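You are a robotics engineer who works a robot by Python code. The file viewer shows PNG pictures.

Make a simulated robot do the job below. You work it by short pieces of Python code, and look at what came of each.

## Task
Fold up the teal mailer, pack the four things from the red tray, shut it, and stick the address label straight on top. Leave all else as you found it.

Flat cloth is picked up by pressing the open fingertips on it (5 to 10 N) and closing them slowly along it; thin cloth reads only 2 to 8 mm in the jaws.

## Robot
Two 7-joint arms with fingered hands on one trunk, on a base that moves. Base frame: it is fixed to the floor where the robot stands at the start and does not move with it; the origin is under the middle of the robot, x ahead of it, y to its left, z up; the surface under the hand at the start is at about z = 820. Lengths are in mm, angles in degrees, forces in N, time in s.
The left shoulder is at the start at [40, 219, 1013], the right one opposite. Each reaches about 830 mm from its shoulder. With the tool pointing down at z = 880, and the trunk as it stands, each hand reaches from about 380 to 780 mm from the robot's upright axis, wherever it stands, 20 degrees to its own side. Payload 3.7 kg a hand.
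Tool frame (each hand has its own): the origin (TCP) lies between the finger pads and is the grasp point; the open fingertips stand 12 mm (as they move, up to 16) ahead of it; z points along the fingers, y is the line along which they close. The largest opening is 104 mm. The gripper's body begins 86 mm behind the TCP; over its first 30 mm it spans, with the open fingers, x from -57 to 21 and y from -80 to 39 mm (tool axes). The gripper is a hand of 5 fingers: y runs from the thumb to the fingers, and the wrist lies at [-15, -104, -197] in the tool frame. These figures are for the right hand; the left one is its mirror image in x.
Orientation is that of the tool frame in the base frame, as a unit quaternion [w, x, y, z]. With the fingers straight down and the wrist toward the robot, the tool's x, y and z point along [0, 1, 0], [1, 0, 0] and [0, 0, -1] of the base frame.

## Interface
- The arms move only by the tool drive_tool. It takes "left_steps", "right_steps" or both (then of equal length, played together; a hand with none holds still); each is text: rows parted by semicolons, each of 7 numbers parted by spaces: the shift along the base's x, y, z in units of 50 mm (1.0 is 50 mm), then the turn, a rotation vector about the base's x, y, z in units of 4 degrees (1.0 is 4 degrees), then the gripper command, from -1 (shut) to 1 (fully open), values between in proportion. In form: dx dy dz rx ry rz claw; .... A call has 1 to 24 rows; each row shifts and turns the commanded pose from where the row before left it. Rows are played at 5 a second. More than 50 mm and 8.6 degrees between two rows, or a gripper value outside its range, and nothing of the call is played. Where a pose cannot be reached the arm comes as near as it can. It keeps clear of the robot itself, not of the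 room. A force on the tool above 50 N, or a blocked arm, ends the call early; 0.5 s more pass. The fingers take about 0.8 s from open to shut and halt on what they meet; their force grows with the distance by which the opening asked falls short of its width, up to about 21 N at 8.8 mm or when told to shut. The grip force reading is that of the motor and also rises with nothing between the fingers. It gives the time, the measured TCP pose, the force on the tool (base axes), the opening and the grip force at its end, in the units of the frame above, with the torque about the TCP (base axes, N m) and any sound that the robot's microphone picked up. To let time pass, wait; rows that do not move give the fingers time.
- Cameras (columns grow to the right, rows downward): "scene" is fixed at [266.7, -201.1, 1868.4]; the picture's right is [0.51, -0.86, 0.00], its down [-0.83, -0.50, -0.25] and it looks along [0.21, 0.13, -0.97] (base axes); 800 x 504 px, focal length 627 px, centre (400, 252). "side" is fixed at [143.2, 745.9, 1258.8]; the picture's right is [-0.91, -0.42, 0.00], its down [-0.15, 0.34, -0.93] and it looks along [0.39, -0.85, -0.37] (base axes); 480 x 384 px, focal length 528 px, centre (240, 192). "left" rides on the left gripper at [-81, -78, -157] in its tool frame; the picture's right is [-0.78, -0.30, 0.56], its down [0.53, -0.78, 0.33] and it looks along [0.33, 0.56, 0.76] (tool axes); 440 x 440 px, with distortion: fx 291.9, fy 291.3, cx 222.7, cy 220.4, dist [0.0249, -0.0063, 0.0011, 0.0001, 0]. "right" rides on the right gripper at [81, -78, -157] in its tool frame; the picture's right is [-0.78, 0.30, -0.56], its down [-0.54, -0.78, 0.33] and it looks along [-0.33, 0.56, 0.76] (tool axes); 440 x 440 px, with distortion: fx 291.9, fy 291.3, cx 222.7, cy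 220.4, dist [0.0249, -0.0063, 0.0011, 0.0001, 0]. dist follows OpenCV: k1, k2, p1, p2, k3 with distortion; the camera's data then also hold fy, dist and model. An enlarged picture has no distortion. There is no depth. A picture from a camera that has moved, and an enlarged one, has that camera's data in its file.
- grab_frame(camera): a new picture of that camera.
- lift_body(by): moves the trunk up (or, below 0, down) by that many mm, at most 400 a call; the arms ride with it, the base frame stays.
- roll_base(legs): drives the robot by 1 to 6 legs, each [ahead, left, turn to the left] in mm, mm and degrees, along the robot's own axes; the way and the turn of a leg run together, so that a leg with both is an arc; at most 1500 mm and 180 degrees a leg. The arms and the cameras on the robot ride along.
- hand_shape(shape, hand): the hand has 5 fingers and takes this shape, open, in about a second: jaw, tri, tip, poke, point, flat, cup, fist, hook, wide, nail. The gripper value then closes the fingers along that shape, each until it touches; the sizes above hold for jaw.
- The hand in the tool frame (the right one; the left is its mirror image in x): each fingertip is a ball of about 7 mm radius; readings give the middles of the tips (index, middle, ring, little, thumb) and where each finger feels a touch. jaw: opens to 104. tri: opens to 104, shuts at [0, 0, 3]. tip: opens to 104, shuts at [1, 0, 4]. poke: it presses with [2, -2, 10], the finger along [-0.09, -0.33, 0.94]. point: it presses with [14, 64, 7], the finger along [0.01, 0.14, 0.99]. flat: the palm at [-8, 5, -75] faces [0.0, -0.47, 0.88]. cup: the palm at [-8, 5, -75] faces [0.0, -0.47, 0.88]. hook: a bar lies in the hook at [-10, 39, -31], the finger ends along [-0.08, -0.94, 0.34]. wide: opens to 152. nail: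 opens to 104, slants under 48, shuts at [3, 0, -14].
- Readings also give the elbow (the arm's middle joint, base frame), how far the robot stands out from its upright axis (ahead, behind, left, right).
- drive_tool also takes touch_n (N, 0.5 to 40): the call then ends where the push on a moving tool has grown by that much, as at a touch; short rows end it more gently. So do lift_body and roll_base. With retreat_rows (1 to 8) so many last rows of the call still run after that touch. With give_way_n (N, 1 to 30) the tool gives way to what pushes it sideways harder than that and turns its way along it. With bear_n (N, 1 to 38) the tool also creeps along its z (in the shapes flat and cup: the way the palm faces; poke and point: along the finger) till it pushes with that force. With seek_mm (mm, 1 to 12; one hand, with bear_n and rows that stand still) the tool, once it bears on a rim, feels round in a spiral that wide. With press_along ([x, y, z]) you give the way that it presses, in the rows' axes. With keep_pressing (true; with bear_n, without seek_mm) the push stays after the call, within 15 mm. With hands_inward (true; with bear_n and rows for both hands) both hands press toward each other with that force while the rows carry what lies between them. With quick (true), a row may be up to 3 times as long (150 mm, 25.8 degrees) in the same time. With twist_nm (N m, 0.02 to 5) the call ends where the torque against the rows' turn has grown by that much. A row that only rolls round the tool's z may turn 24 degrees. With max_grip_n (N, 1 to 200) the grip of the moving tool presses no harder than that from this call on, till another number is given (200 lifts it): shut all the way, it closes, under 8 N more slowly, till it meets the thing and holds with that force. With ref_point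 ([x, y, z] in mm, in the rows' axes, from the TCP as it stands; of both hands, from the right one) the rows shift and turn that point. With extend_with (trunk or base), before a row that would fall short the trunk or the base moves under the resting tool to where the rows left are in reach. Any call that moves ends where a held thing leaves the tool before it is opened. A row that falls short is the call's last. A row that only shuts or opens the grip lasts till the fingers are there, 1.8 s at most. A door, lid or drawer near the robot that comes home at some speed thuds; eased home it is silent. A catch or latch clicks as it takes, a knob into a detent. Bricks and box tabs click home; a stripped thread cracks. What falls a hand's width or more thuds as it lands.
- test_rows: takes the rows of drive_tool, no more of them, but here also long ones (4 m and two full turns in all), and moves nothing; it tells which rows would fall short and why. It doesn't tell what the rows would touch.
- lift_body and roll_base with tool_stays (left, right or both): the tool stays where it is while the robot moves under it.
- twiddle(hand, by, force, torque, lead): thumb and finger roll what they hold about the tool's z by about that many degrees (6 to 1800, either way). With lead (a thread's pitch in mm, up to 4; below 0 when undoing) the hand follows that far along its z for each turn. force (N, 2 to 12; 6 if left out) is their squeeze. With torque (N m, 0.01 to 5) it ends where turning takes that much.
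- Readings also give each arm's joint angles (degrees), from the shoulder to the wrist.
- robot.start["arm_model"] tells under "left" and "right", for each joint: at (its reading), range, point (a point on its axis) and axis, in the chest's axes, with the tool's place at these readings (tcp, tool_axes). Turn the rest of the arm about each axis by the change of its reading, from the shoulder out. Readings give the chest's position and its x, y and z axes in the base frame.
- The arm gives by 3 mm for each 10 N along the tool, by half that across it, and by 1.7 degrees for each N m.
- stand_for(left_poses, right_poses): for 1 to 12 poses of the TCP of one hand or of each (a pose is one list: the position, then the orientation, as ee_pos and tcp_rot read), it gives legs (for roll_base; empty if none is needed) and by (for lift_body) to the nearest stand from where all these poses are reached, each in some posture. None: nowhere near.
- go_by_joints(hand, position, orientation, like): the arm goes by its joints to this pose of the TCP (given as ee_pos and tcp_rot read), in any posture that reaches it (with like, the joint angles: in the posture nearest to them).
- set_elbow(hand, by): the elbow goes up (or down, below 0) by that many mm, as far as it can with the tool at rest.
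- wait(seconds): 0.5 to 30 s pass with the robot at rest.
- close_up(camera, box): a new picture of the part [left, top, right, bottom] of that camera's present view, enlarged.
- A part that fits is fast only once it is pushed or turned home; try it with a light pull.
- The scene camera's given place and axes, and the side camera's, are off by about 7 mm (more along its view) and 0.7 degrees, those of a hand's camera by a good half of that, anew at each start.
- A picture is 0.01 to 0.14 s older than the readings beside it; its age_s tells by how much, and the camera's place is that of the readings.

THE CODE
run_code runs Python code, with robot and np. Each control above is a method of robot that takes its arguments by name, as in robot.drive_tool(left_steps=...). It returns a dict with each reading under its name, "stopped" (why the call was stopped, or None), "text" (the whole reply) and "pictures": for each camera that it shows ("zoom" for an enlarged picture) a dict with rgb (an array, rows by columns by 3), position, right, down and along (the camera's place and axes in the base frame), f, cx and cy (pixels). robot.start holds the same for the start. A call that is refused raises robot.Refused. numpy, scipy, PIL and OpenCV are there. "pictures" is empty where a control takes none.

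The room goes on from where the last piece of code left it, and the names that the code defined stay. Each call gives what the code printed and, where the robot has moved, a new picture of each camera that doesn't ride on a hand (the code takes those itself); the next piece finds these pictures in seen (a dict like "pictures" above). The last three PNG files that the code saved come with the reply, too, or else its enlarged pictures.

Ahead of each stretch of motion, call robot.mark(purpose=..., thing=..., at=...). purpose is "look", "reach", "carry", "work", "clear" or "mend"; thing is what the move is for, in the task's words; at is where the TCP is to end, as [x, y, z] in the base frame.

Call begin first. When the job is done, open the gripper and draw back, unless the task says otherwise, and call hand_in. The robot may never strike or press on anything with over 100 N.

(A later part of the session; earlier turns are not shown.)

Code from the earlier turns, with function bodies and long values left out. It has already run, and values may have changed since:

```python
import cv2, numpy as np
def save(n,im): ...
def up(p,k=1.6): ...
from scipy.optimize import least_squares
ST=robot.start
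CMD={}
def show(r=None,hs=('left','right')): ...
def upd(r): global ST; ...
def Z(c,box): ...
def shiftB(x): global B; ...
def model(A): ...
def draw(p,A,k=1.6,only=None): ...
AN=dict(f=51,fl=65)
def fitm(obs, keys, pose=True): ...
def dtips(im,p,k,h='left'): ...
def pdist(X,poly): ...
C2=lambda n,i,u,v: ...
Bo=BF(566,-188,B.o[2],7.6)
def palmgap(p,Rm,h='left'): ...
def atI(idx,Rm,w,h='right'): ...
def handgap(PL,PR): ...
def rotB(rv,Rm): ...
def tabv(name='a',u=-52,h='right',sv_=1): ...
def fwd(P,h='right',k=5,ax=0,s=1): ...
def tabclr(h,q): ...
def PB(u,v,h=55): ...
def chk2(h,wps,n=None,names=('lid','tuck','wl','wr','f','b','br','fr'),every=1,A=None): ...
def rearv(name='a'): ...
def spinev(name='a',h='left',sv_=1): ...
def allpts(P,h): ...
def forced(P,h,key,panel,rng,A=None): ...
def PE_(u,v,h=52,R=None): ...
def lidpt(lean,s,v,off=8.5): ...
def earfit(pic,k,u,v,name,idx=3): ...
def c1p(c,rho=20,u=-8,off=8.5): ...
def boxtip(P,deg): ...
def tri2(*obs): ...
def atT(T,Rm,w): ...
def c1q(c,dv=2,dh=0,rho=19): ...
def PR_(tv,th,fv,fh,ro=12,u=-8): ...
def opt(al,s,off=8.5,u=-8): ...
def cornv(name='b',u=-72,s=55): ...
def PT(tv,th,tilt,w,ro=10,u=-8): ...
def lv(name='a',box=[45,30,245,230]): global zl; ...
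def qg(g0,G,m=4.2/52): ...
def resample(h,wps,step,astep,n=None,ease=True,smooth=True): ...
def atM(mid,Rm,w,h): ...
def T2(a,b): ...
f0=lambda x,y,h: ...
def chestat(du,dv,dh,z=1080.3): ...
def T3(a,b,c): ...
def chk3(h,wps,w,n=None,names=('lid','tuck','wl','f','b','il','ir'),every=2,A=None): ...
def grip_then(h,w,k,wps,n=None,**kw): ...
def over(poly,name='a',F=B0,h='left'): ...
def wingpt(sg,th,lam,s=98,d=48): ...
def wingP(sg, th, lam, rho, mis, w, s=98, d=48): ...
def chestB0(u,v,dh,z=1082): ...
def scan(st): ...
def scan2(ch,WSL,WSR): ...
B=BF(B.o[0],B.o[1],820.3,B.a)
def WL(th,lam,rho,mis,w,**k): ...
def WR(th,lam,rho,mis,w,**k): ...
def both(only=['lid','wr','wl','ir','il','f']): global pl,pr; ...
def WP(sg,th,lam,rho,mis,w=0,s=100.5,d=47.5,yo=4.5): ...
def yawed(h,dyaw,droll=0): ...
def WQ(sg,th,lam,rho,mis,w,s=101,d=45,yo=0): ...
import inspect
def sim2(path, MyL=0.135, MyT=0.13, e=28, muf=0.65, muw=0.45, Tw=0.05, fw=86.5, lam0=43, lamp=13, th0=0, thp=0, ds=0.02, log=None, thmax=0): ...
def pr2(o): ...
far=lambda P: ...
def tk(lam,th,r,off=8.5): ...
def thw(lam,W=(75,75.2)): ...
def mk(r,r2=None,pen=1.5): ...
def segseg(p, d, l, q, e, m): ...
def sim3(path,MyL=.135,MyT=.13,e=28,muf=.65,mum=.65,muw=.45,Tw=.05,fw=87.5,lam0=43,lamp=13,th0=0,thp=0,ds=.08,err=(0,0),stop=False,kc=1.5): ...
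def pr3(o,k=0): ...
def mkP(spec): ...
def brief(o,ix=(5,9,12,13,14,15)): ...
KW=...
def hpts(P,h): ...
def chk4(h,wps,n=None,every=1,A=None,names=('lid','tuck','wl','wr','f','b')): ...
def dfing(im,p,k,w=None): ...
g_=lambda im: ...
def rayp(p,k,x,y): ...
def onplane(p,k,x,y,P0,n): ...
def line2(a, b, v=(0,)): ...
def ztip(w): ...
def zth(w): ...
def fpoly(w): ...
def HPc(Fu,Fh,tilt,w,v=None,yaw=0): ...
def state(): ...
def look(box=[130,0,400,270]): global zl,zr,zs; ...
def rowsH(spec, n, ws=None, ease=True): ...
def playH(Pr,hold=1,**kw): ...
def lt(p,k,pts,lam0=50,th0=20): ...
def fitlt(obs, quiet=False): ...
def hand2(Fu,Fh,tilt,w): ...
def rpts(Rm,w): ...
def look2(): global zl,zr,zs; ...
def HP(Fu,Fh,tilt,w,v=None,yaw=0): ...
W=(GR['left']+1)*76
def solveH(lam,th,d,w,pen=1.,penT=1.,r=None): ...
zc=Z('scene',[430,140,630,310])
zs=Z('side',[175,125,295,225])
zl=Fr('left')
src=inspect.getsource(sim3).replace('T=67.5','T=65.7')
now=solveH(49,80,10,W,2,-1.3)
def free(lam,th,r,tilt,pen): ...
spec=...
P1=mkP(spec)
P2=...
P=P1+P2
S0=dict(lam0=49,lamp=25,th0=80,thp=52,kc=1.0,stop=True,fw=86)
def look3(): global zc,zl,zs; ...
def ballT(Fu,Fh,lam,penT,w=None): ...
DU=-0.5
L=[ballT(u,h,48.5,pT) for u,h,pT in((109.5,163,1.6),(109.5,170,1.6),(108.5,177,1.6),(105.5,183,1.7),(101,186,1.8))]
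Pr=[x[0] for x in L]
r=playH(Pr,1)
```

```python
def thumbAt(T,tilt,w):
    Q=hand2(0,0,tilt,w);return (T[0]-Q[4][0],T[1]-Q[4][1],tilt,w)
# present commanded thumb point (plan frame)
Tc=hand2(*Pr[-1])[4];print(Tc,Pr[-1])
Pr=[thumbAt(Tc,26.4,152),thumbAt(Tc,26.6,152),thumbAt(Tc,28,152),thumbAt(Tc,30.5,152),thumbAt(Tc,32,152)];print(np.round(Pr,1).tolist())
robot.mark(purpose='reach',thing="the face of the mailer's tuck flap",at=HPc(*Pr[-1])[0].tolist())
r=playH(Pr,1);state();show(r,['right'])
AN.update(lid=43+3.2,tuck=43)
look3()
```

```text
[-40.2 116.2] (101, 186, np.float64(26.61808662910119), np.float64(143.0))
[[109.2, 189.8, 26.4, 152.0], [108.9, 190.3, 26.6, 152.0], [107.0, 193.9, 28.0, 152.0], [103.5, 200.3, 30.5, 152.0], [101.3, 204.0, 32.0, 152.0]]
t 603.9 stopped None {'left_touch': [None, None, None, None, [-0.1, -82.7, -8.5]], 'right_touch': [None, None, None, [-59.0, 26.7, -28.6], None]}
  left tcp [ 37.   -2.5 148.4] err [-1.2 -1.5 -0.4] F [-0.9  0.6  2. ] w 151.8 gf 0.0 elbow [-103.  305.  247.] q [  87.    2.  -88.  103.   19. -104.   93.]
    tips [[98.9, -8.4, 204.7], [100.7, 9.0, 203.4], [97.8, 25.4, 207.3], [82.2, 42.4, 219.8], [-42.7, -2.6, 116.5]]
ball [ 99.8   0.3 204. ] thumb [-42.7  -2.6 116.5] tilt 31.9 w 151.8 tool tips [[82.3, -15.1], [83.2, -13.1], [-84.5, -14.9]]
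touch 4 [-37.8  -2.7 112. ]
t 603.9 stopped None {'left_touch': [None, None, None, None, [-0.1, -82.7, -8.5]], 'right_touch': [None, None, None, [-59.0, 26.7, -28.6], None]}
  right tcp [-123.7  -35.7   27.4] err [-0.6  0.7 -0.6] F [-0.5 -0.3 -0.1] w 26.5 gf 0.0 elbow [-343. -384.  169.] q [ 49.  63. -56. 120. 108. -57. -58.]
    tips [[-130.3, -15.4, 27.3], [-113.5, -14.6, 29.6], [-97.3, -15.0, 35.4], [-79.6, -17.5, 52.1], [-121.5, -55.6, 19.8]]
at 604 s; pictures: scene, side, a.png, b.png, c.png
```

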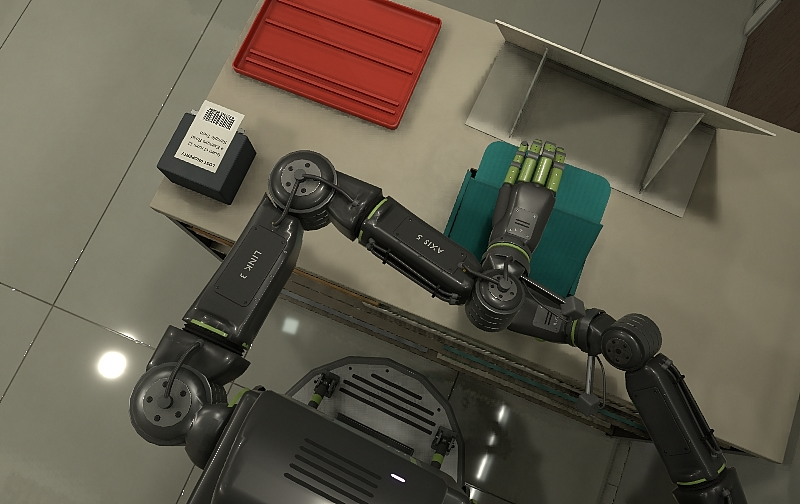

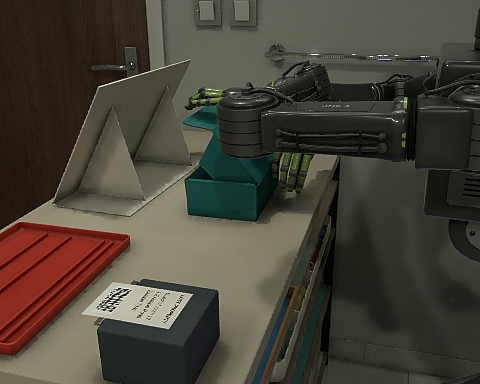

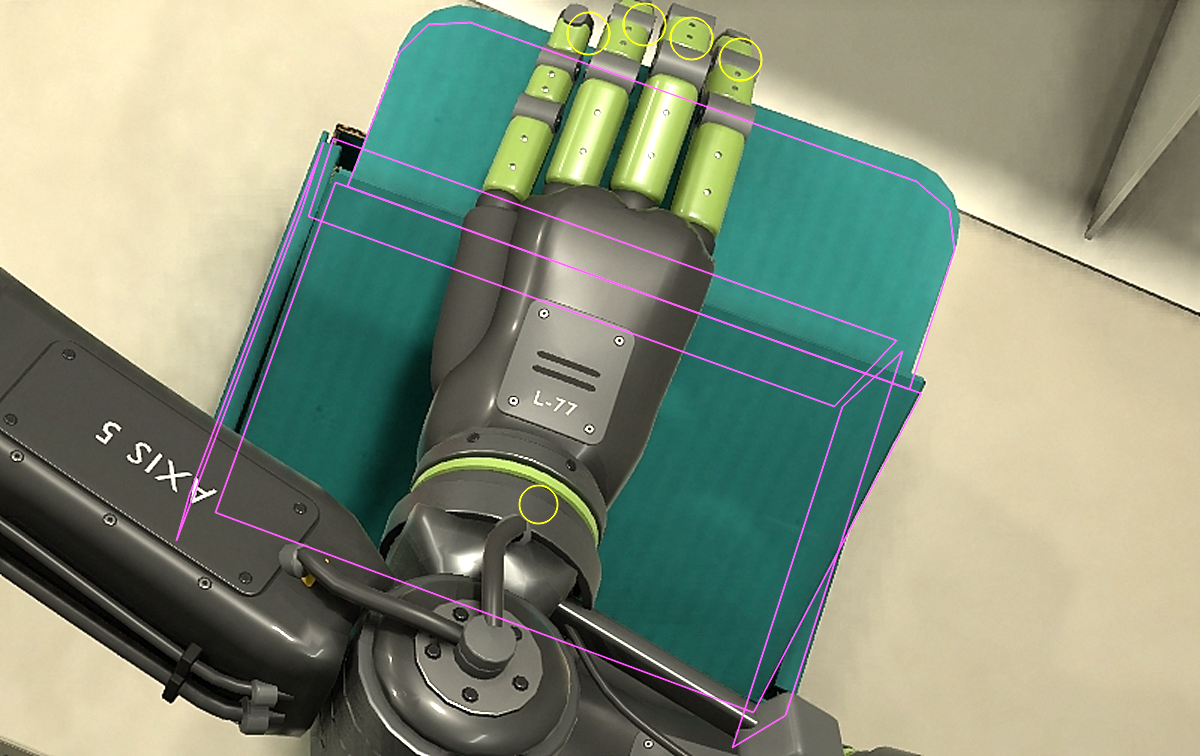

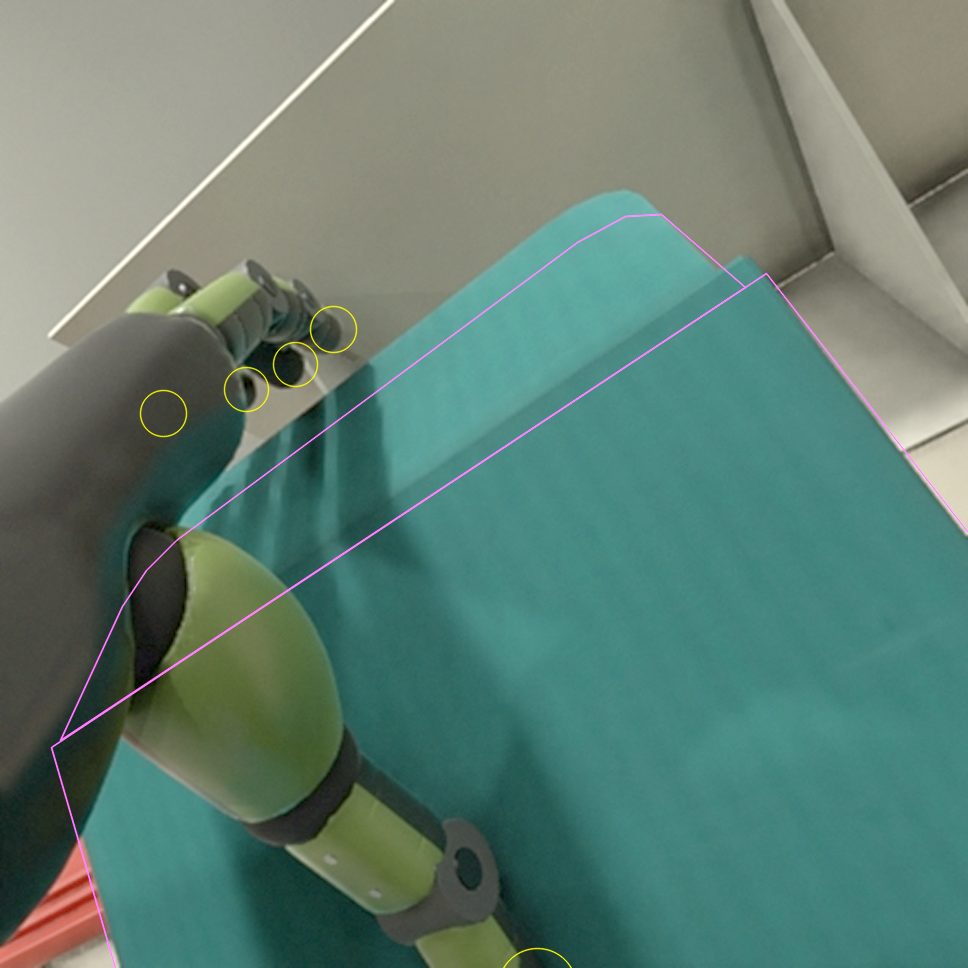

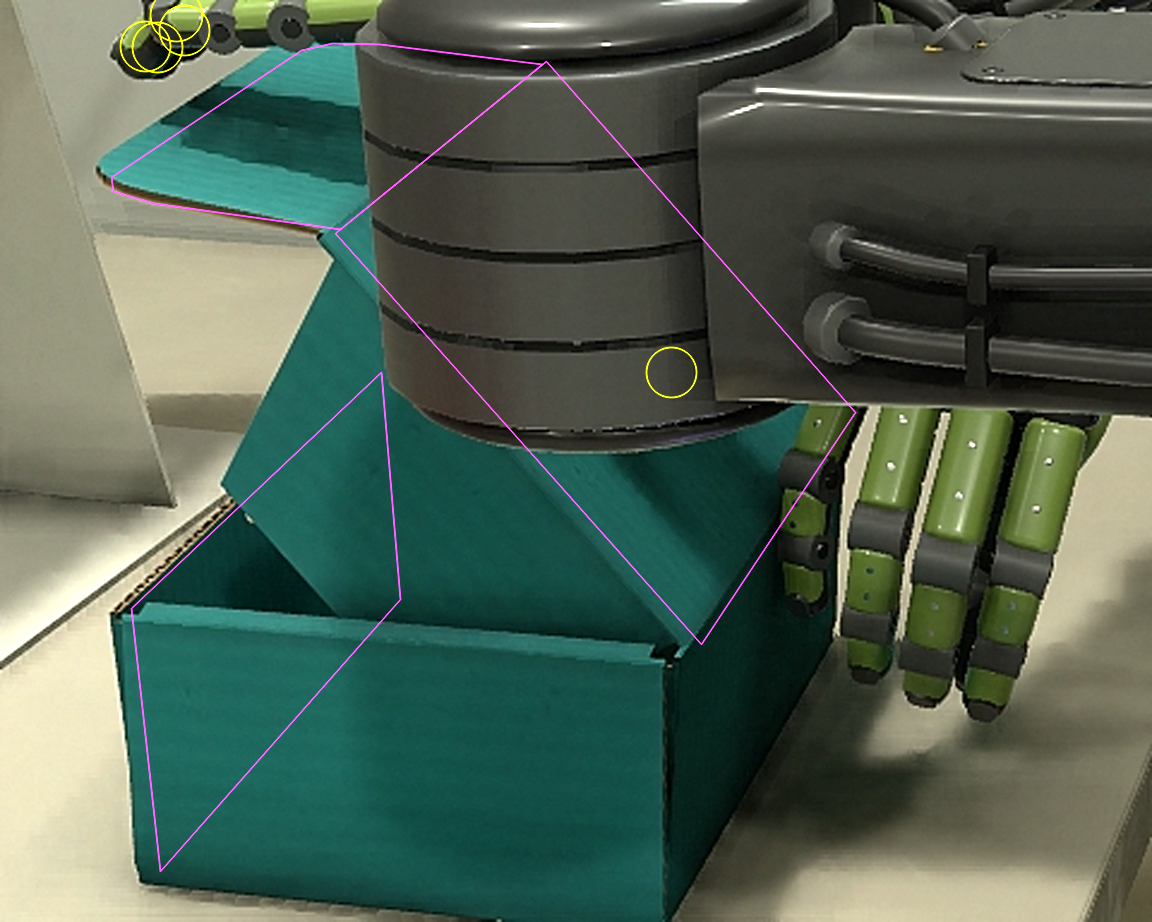

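```python
shiftB([3.5,0.3,0]);DU=-1.0;AN.update(lid=43+3.2,tuck=40);state()
OFFL=np.array([-0.8,0,-1.8])
# commanded thumb point in the plan frame, from CMD
Rm=B.R.T@CMD['left'][1];tc=B.l(CMD['left'][0])+OFFL+Rm@[0,-83.5,zth(152)];Tc=np.array([tc[0]-DU,tc[2]]);print(Tc)
Pr=[thumbAt(Tc,32.6,146),thumbAt(Tc,34,138),thumbAt(Tc,35.6,130),thumbAt(Tc,37,122)];print(np.round(Pr,1).tolist(),tk(43,40,45).round(1),tk(43,40,67).round(1))
robot.mark(purpose='reach',thing="the face of the mailer's tuck flap",at=HPc(*Pr[-1])[0].tolist())
r=playH(Pr,1);state();print(ST['left_fingertips'])
look3()
```

```text
ball [ 96.3   0.  204. ] thumb [-46.2  -2.9 116.5] tilt 31.9 w 151.8 tool tips [[82.3, -15.1], [83.2, -13.1], [-84.5, -14.9]]
touch 4 [-41.3  -3.  112. ]
[-44.1 115.9]
[[91.5, 201.7, 32.6, 146.0], [82.9, 200.3, 34.0, 138.0], [74.0, 199.2, 35.6, 130.0], [65.5, 197.2, 37.0, 122.0]] [ 64.9 193.6] [ 86.8 196.2]
t 605.5 stopped None {'left_touch': [None, None, None, None, [0.7, -48.5, 10.9]]}
  left tcp [ 10.6   0.9 156.5] err [-1.2  0.9  0.3] F [-1.6  1.2 -0.2] w 127.3 gf 19.4 elbow [-108.  301.  252.] q [  87.    1.  -91.  108.   15. -110.   96.]
    tips [[57.6, -4.4, 192.7], [61.8, 11.7, 198.5], [63.1, 27.5, 203.7], [48.9, 43.2, 217.6], [-25.6, 0.6, 125.4]]
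ball [ 59.7   3.6 195.6] thumb [-25.6   0.6 125.4] tilt 36.7 w 127.3 tool tips [[59.4, -0.9], [66.1, -3.0], [-47.6, 3.3]]
touch 4 [-21.8   1.8 118.8]
[[-5.1, 59.4, -0.9], [11.0, 66.1, -3.0], [26.8, 70.3, -6.4], [42.5, 67.1, -26.0], [-0.5, -47.6, 3.3]]
at 606 s; pictures: scene, side, a.png, b.png, c.png
```

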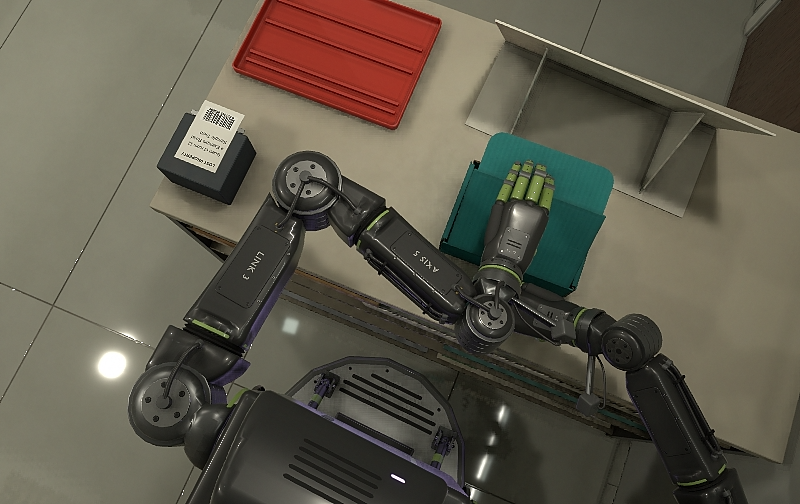

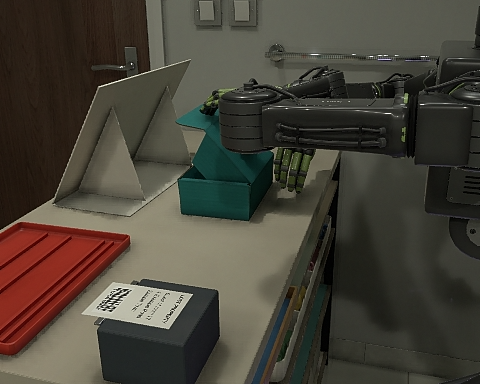

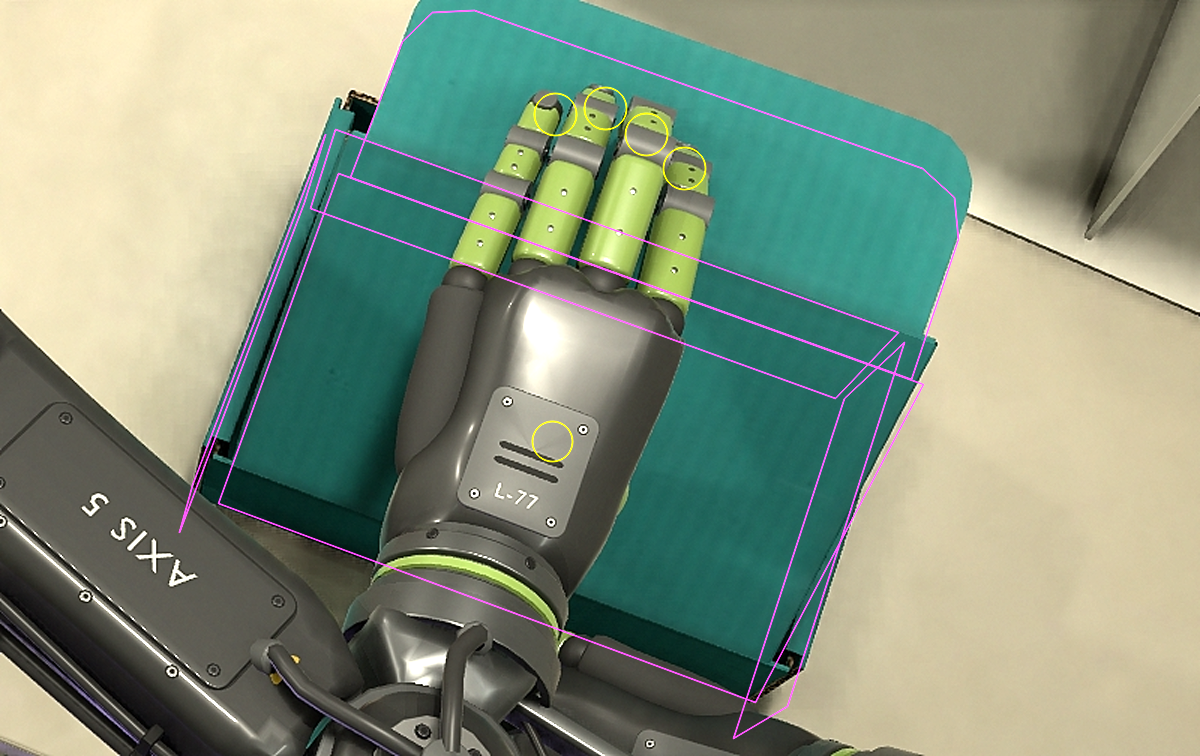

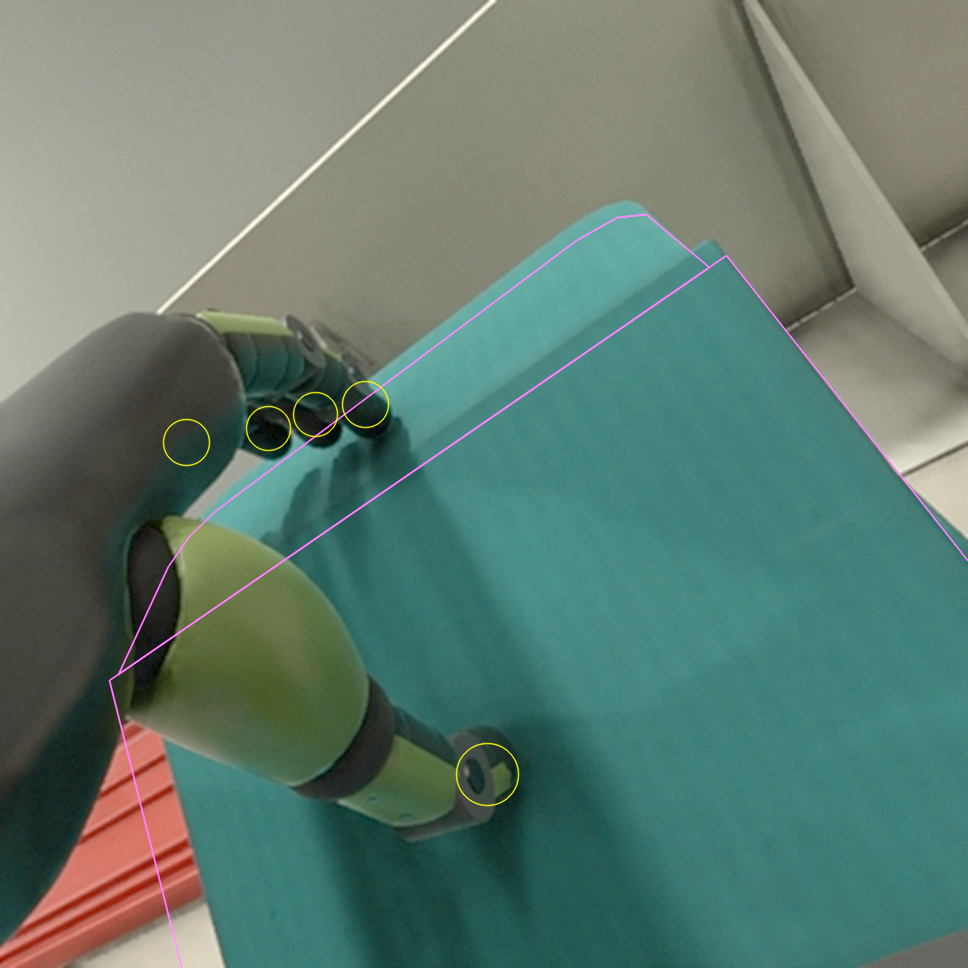

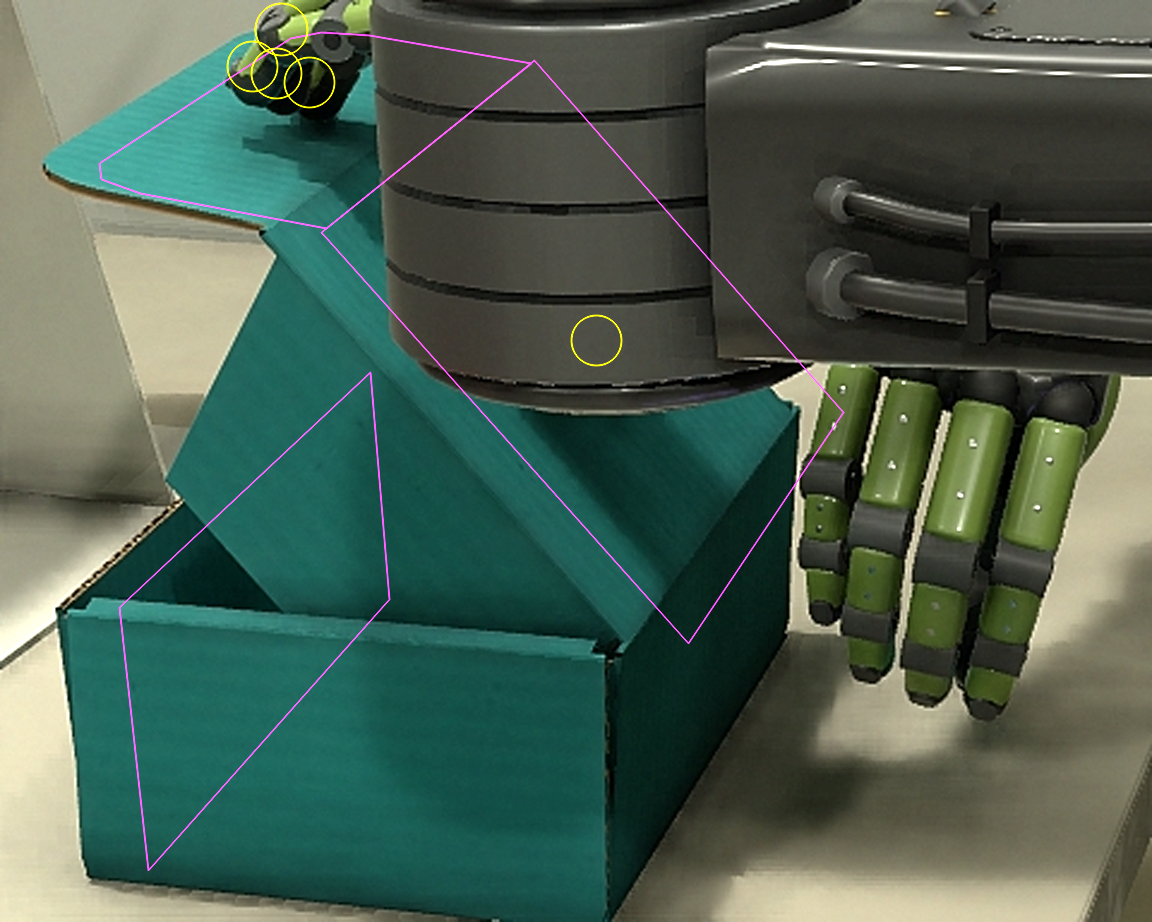

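```python
r=upd(robot.wait(0.5));show(r);state();print(ST['left_fingertips'])
zc=Z('scene',[430,125,630,295]);save('a',np.clip(dtips(up(zc,2),zc,2)*1.7,0,255))
zs=Z('side',[165,100,315,220]);save('c',np.clip(dtips(up(zs,2.4),zs,2.4)*1.8,0,255))
zl=Z('left',[60,40,440,420]);save('b',dtips(g_(up(zl,2.2)),zl,2.2))
print(B.l(Bo.w([205,122,0])),B.l(Bo.w([205,-100,0])))
```

```text
Traceback (most recent call last):
  File "code340", line 1, in <module>
    r=upd(robot.wait(0.5));show(r);state();print(ST['left_fingertips'])
          ~~~~~~~~~~^^^^^
TypeError: Robot.__getattr__.<locals>.call() takes 0 positional arguments but 1 was given
at 606 s; pictures: none, as the robot has not moved
```

```python
r=upd(robot.wait(seconds=0.5));show(r);state();print(ST['left_fingertips'])
zc=Z('scene',[430,125,630,295]);save('a',np.clip(dtips(up(zc,2),zc,2)*1.7,0,255))
zs=Z('side',[165,100,315,220]);save('c',np.clip(dtips(up(zs,2.4),zs,2.4)*1.8,0,255))
zl=Z('left',[60,40,440,420]);save('b',dtips(g_(up(zl,2.2)),zl,2.2))
print(B.l(Bo.w([205,122,0])),B.l(Bo.w([205,-100,0])))
```

```text
t 606.2 stopped None {'left_mean force': [0.06, -0.03, 0.21], 'right_mean force': [0.12, -0.23, -0.45]}
  left tcp [ 10.1   1.3 155.2] err [-1.7  1.3 -1. ] F [0.7 0.5 0. ] w 122.9 gf 0.0 elbow [-108.  301.  252.] q [  87.    1.  -91.  108.   15. -110.   96.]
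    tips [[62.5, -4.6, 198.3], [63.6, 12.6, 196.6], [62.3, 28.1, 201.1], [47.0, 44.0, 215.3], [-49.0, 1.4, 116.7]]
  right tcp [-127.2  -36.3   27.5] err [-0.5  0.3 -0.5] F [0.2 0.6 0.3] w 26.5 gf 0.1 elbow [-348. -384.  171.] q [ 49.  63. -56. 120. 108. -57. -59.]
    tips [[-133.7, -16.0, 27.4], [-117.0, -15.3, 29.7], [-100.7, -15.7, 35.5], [-88.4, -14.8, 50.6], [-124.9, -56.2, 19.9]]
ball [ 63.1   4.  197.4] thumb [-49.    1.4 116.7] tilt 36.8 w 122.9 tool tips [[67.8, -3.2], [67.6, -1.1], [-70.4, -4.5]]
[[-5.8, 67.8, -3.2], [11.4, 67.6, -1.1], [27.0, 69.2, -5.5], [42.9, 65.5, -26.0], [0.0, -70.4, -4.5]]
[181.6 168.9  -2. ] [174.7 -53.   -2. ]
at 606 s; pictures: scene, side, a.png, c.png, b.png
```

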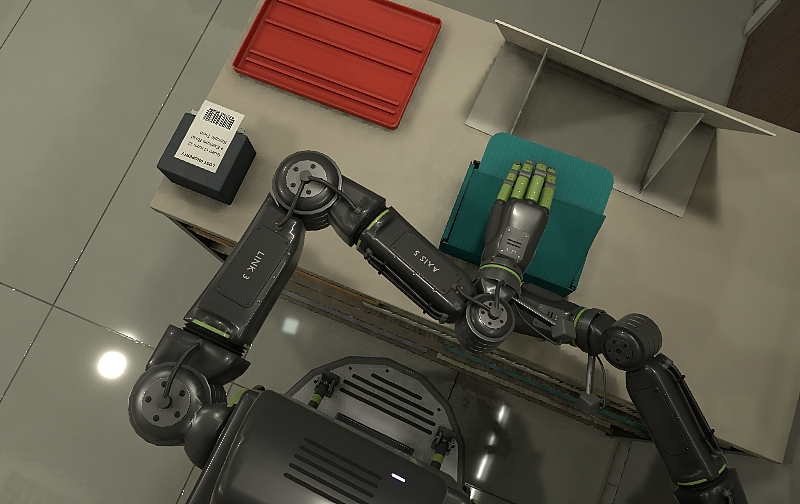

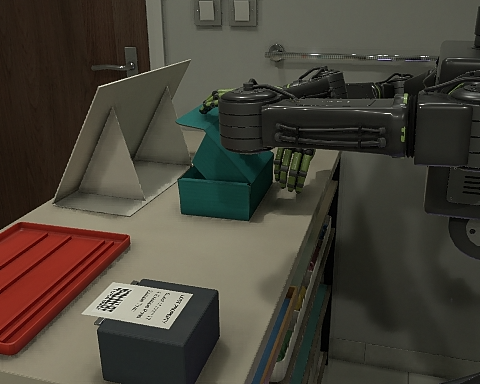

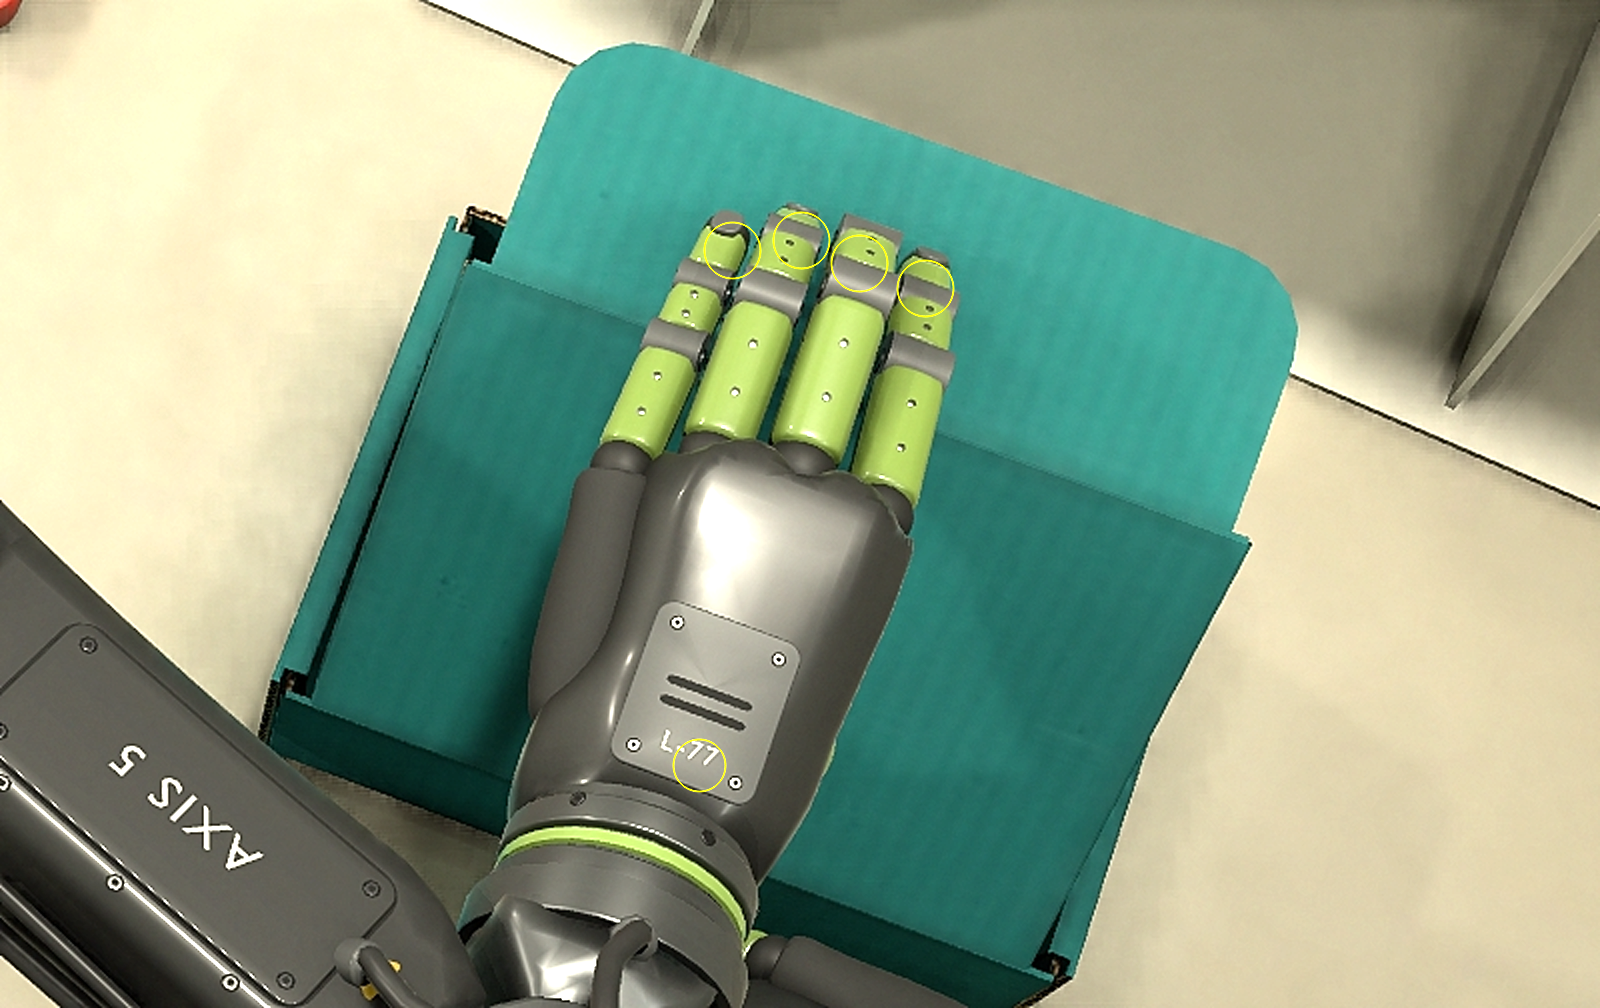

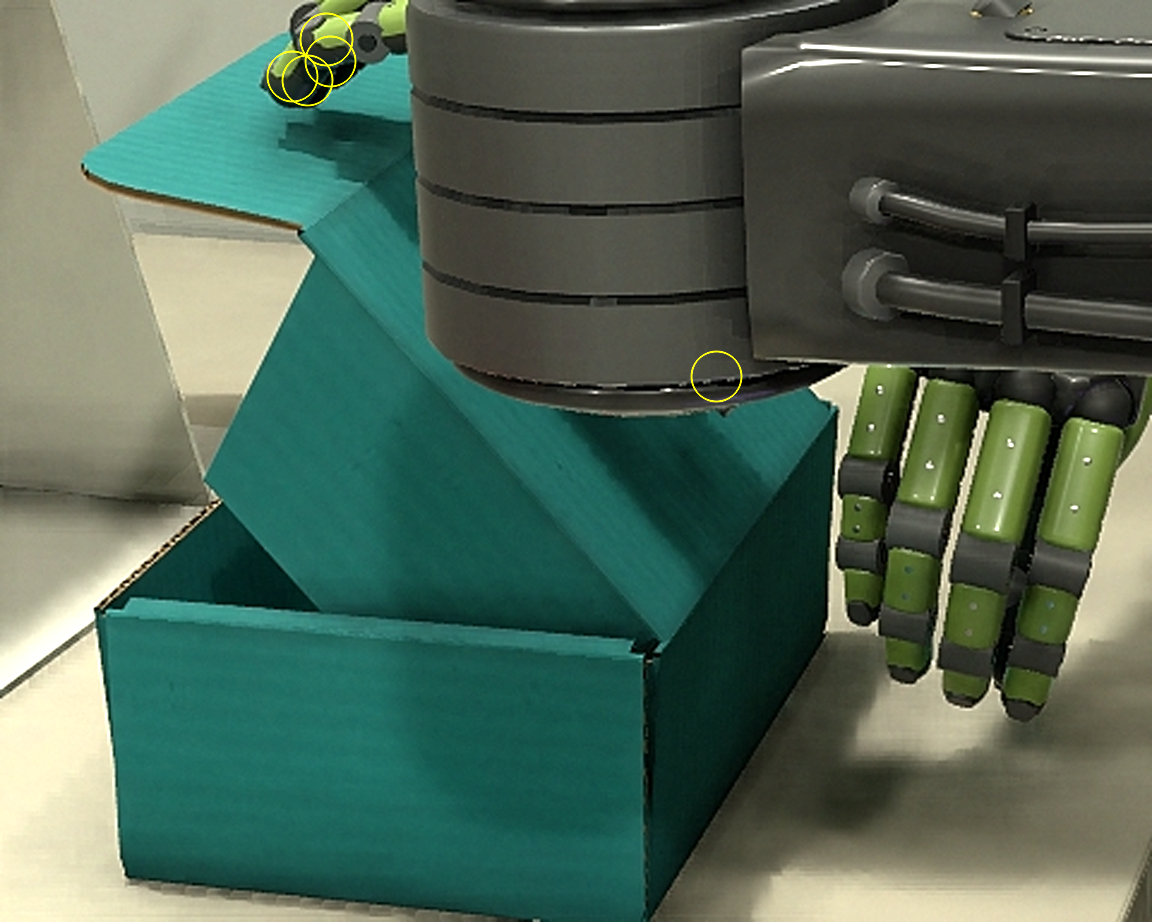

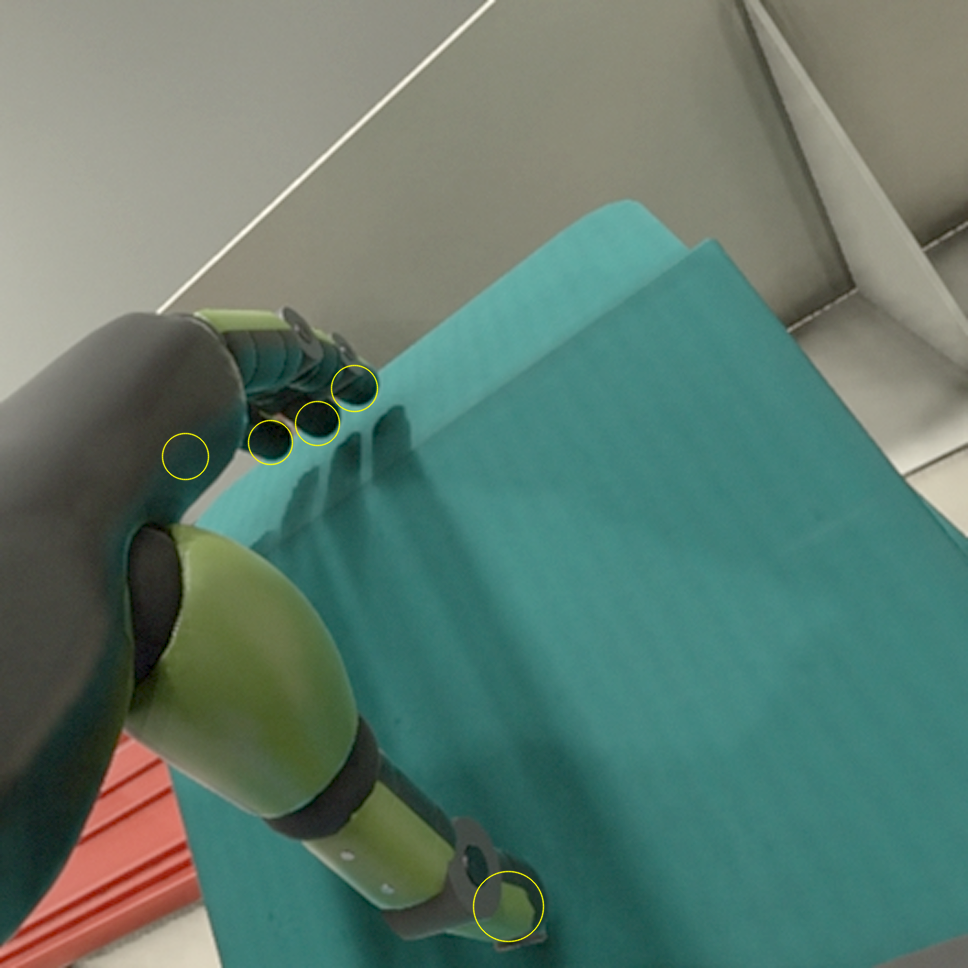

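```python
shiftB([16.5,0,0])
fitm([(zc,2,'lid',1,472,263),(zc,2,'lid',2,1248,545),(zc,2,'lid',0,312,700),(zc,2,'lid',3,1035,965),(zc,2,'f',1,468,212),(zs,2.4,'lid',1,303,234),(zs,2.4,'f',1,100,608),(zs,2.4,'lid',0,662,642),(zl,2.2,'lid',2,712,243),(zs,2.4,'tuck',2,88,175),(zc,2,'tuck',5,1290,280),(zc,2,'tuck',2,595,50)],['lid','tuck','b','f'])
fitlt([(zl,2.2,'K',420,440),(zl,2.2,'K',680,252),(zl,2.2,'E',400,358),(zl,2.2,'E',560,232),(zc,2,'K',500,272),(zc,2,'K',1200,522),(zc,2,'E',800,97),(zc,2,'E',1150,223),(zs,2.4,'l',150,190),(zs,2.4,'L',400,340)]);AN['lid']+=88-AN['b']
print(AN,B.o,B.a);state();print(model(AN)['lid'].round(1),model(AN)['f'].round(1))
look3()
```

```text
shift [16.4 -0.5  0.4] {'lid': 56.5, 'tuck': 40.2, 'b': 75.5, 'f': 98.6} res [0.2, 1.0, 0.8, -1.2, 0.9, 1.4, -1.5, -0.3, -0.5, 0.1, -0.3, -0.9, -0.1, -0.9, -0.1, 0.7, -0.8, 1.2, -1.3, -0.3, 0.3, 2.9, 0.3, 0.3]
lam 42.4 th 41.1 du -16.5 [ 0.6 -0.3  0.2 -1.   0.2  1.1  0.1  1.3  0.6  1.4 -4.6] tip [ 88.2 188.2]
{'f': np.float64(98.57219292344563), 'fl': 90, 'b': np.float64(75.48060888931856), 'lid': np.float64(56.96123401633651), 'wl': 89, 'wr': 96, 'bl': 90, 'br': 88, 'pitch': 0, 'ol': 90, 'sl': 90, 'il': 90, 'or': 90, 'fr': 90, 'ir': 98, 'sr': 82, 'tuck': np.float64(41.114512251059956)} [ 634.  -231.3  820.3] 9.813363760793708
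ball [ 30.2   4.2 197.4] thumb [-81.9   2.5 116.7] tilt 36.8 w 122.9 tool tips [[67.8, -3.2], [67.6, -1.1], [-70.4, -4.5]]
[[ -90.7  102.6   74.7]
 [   4.   102.6  178.1]
 [   4.  -102.6  178.1]
 [ -90.7 -102.6   74.7]] [[  71.7  110.7    1.5]
 [  60.5  110.7   76. ]
 [  60.5 -110.7   76. ]
 [  71.7 -110.7    1.5]]
at 606 s; pictures: a.png, b.png, c.png
```

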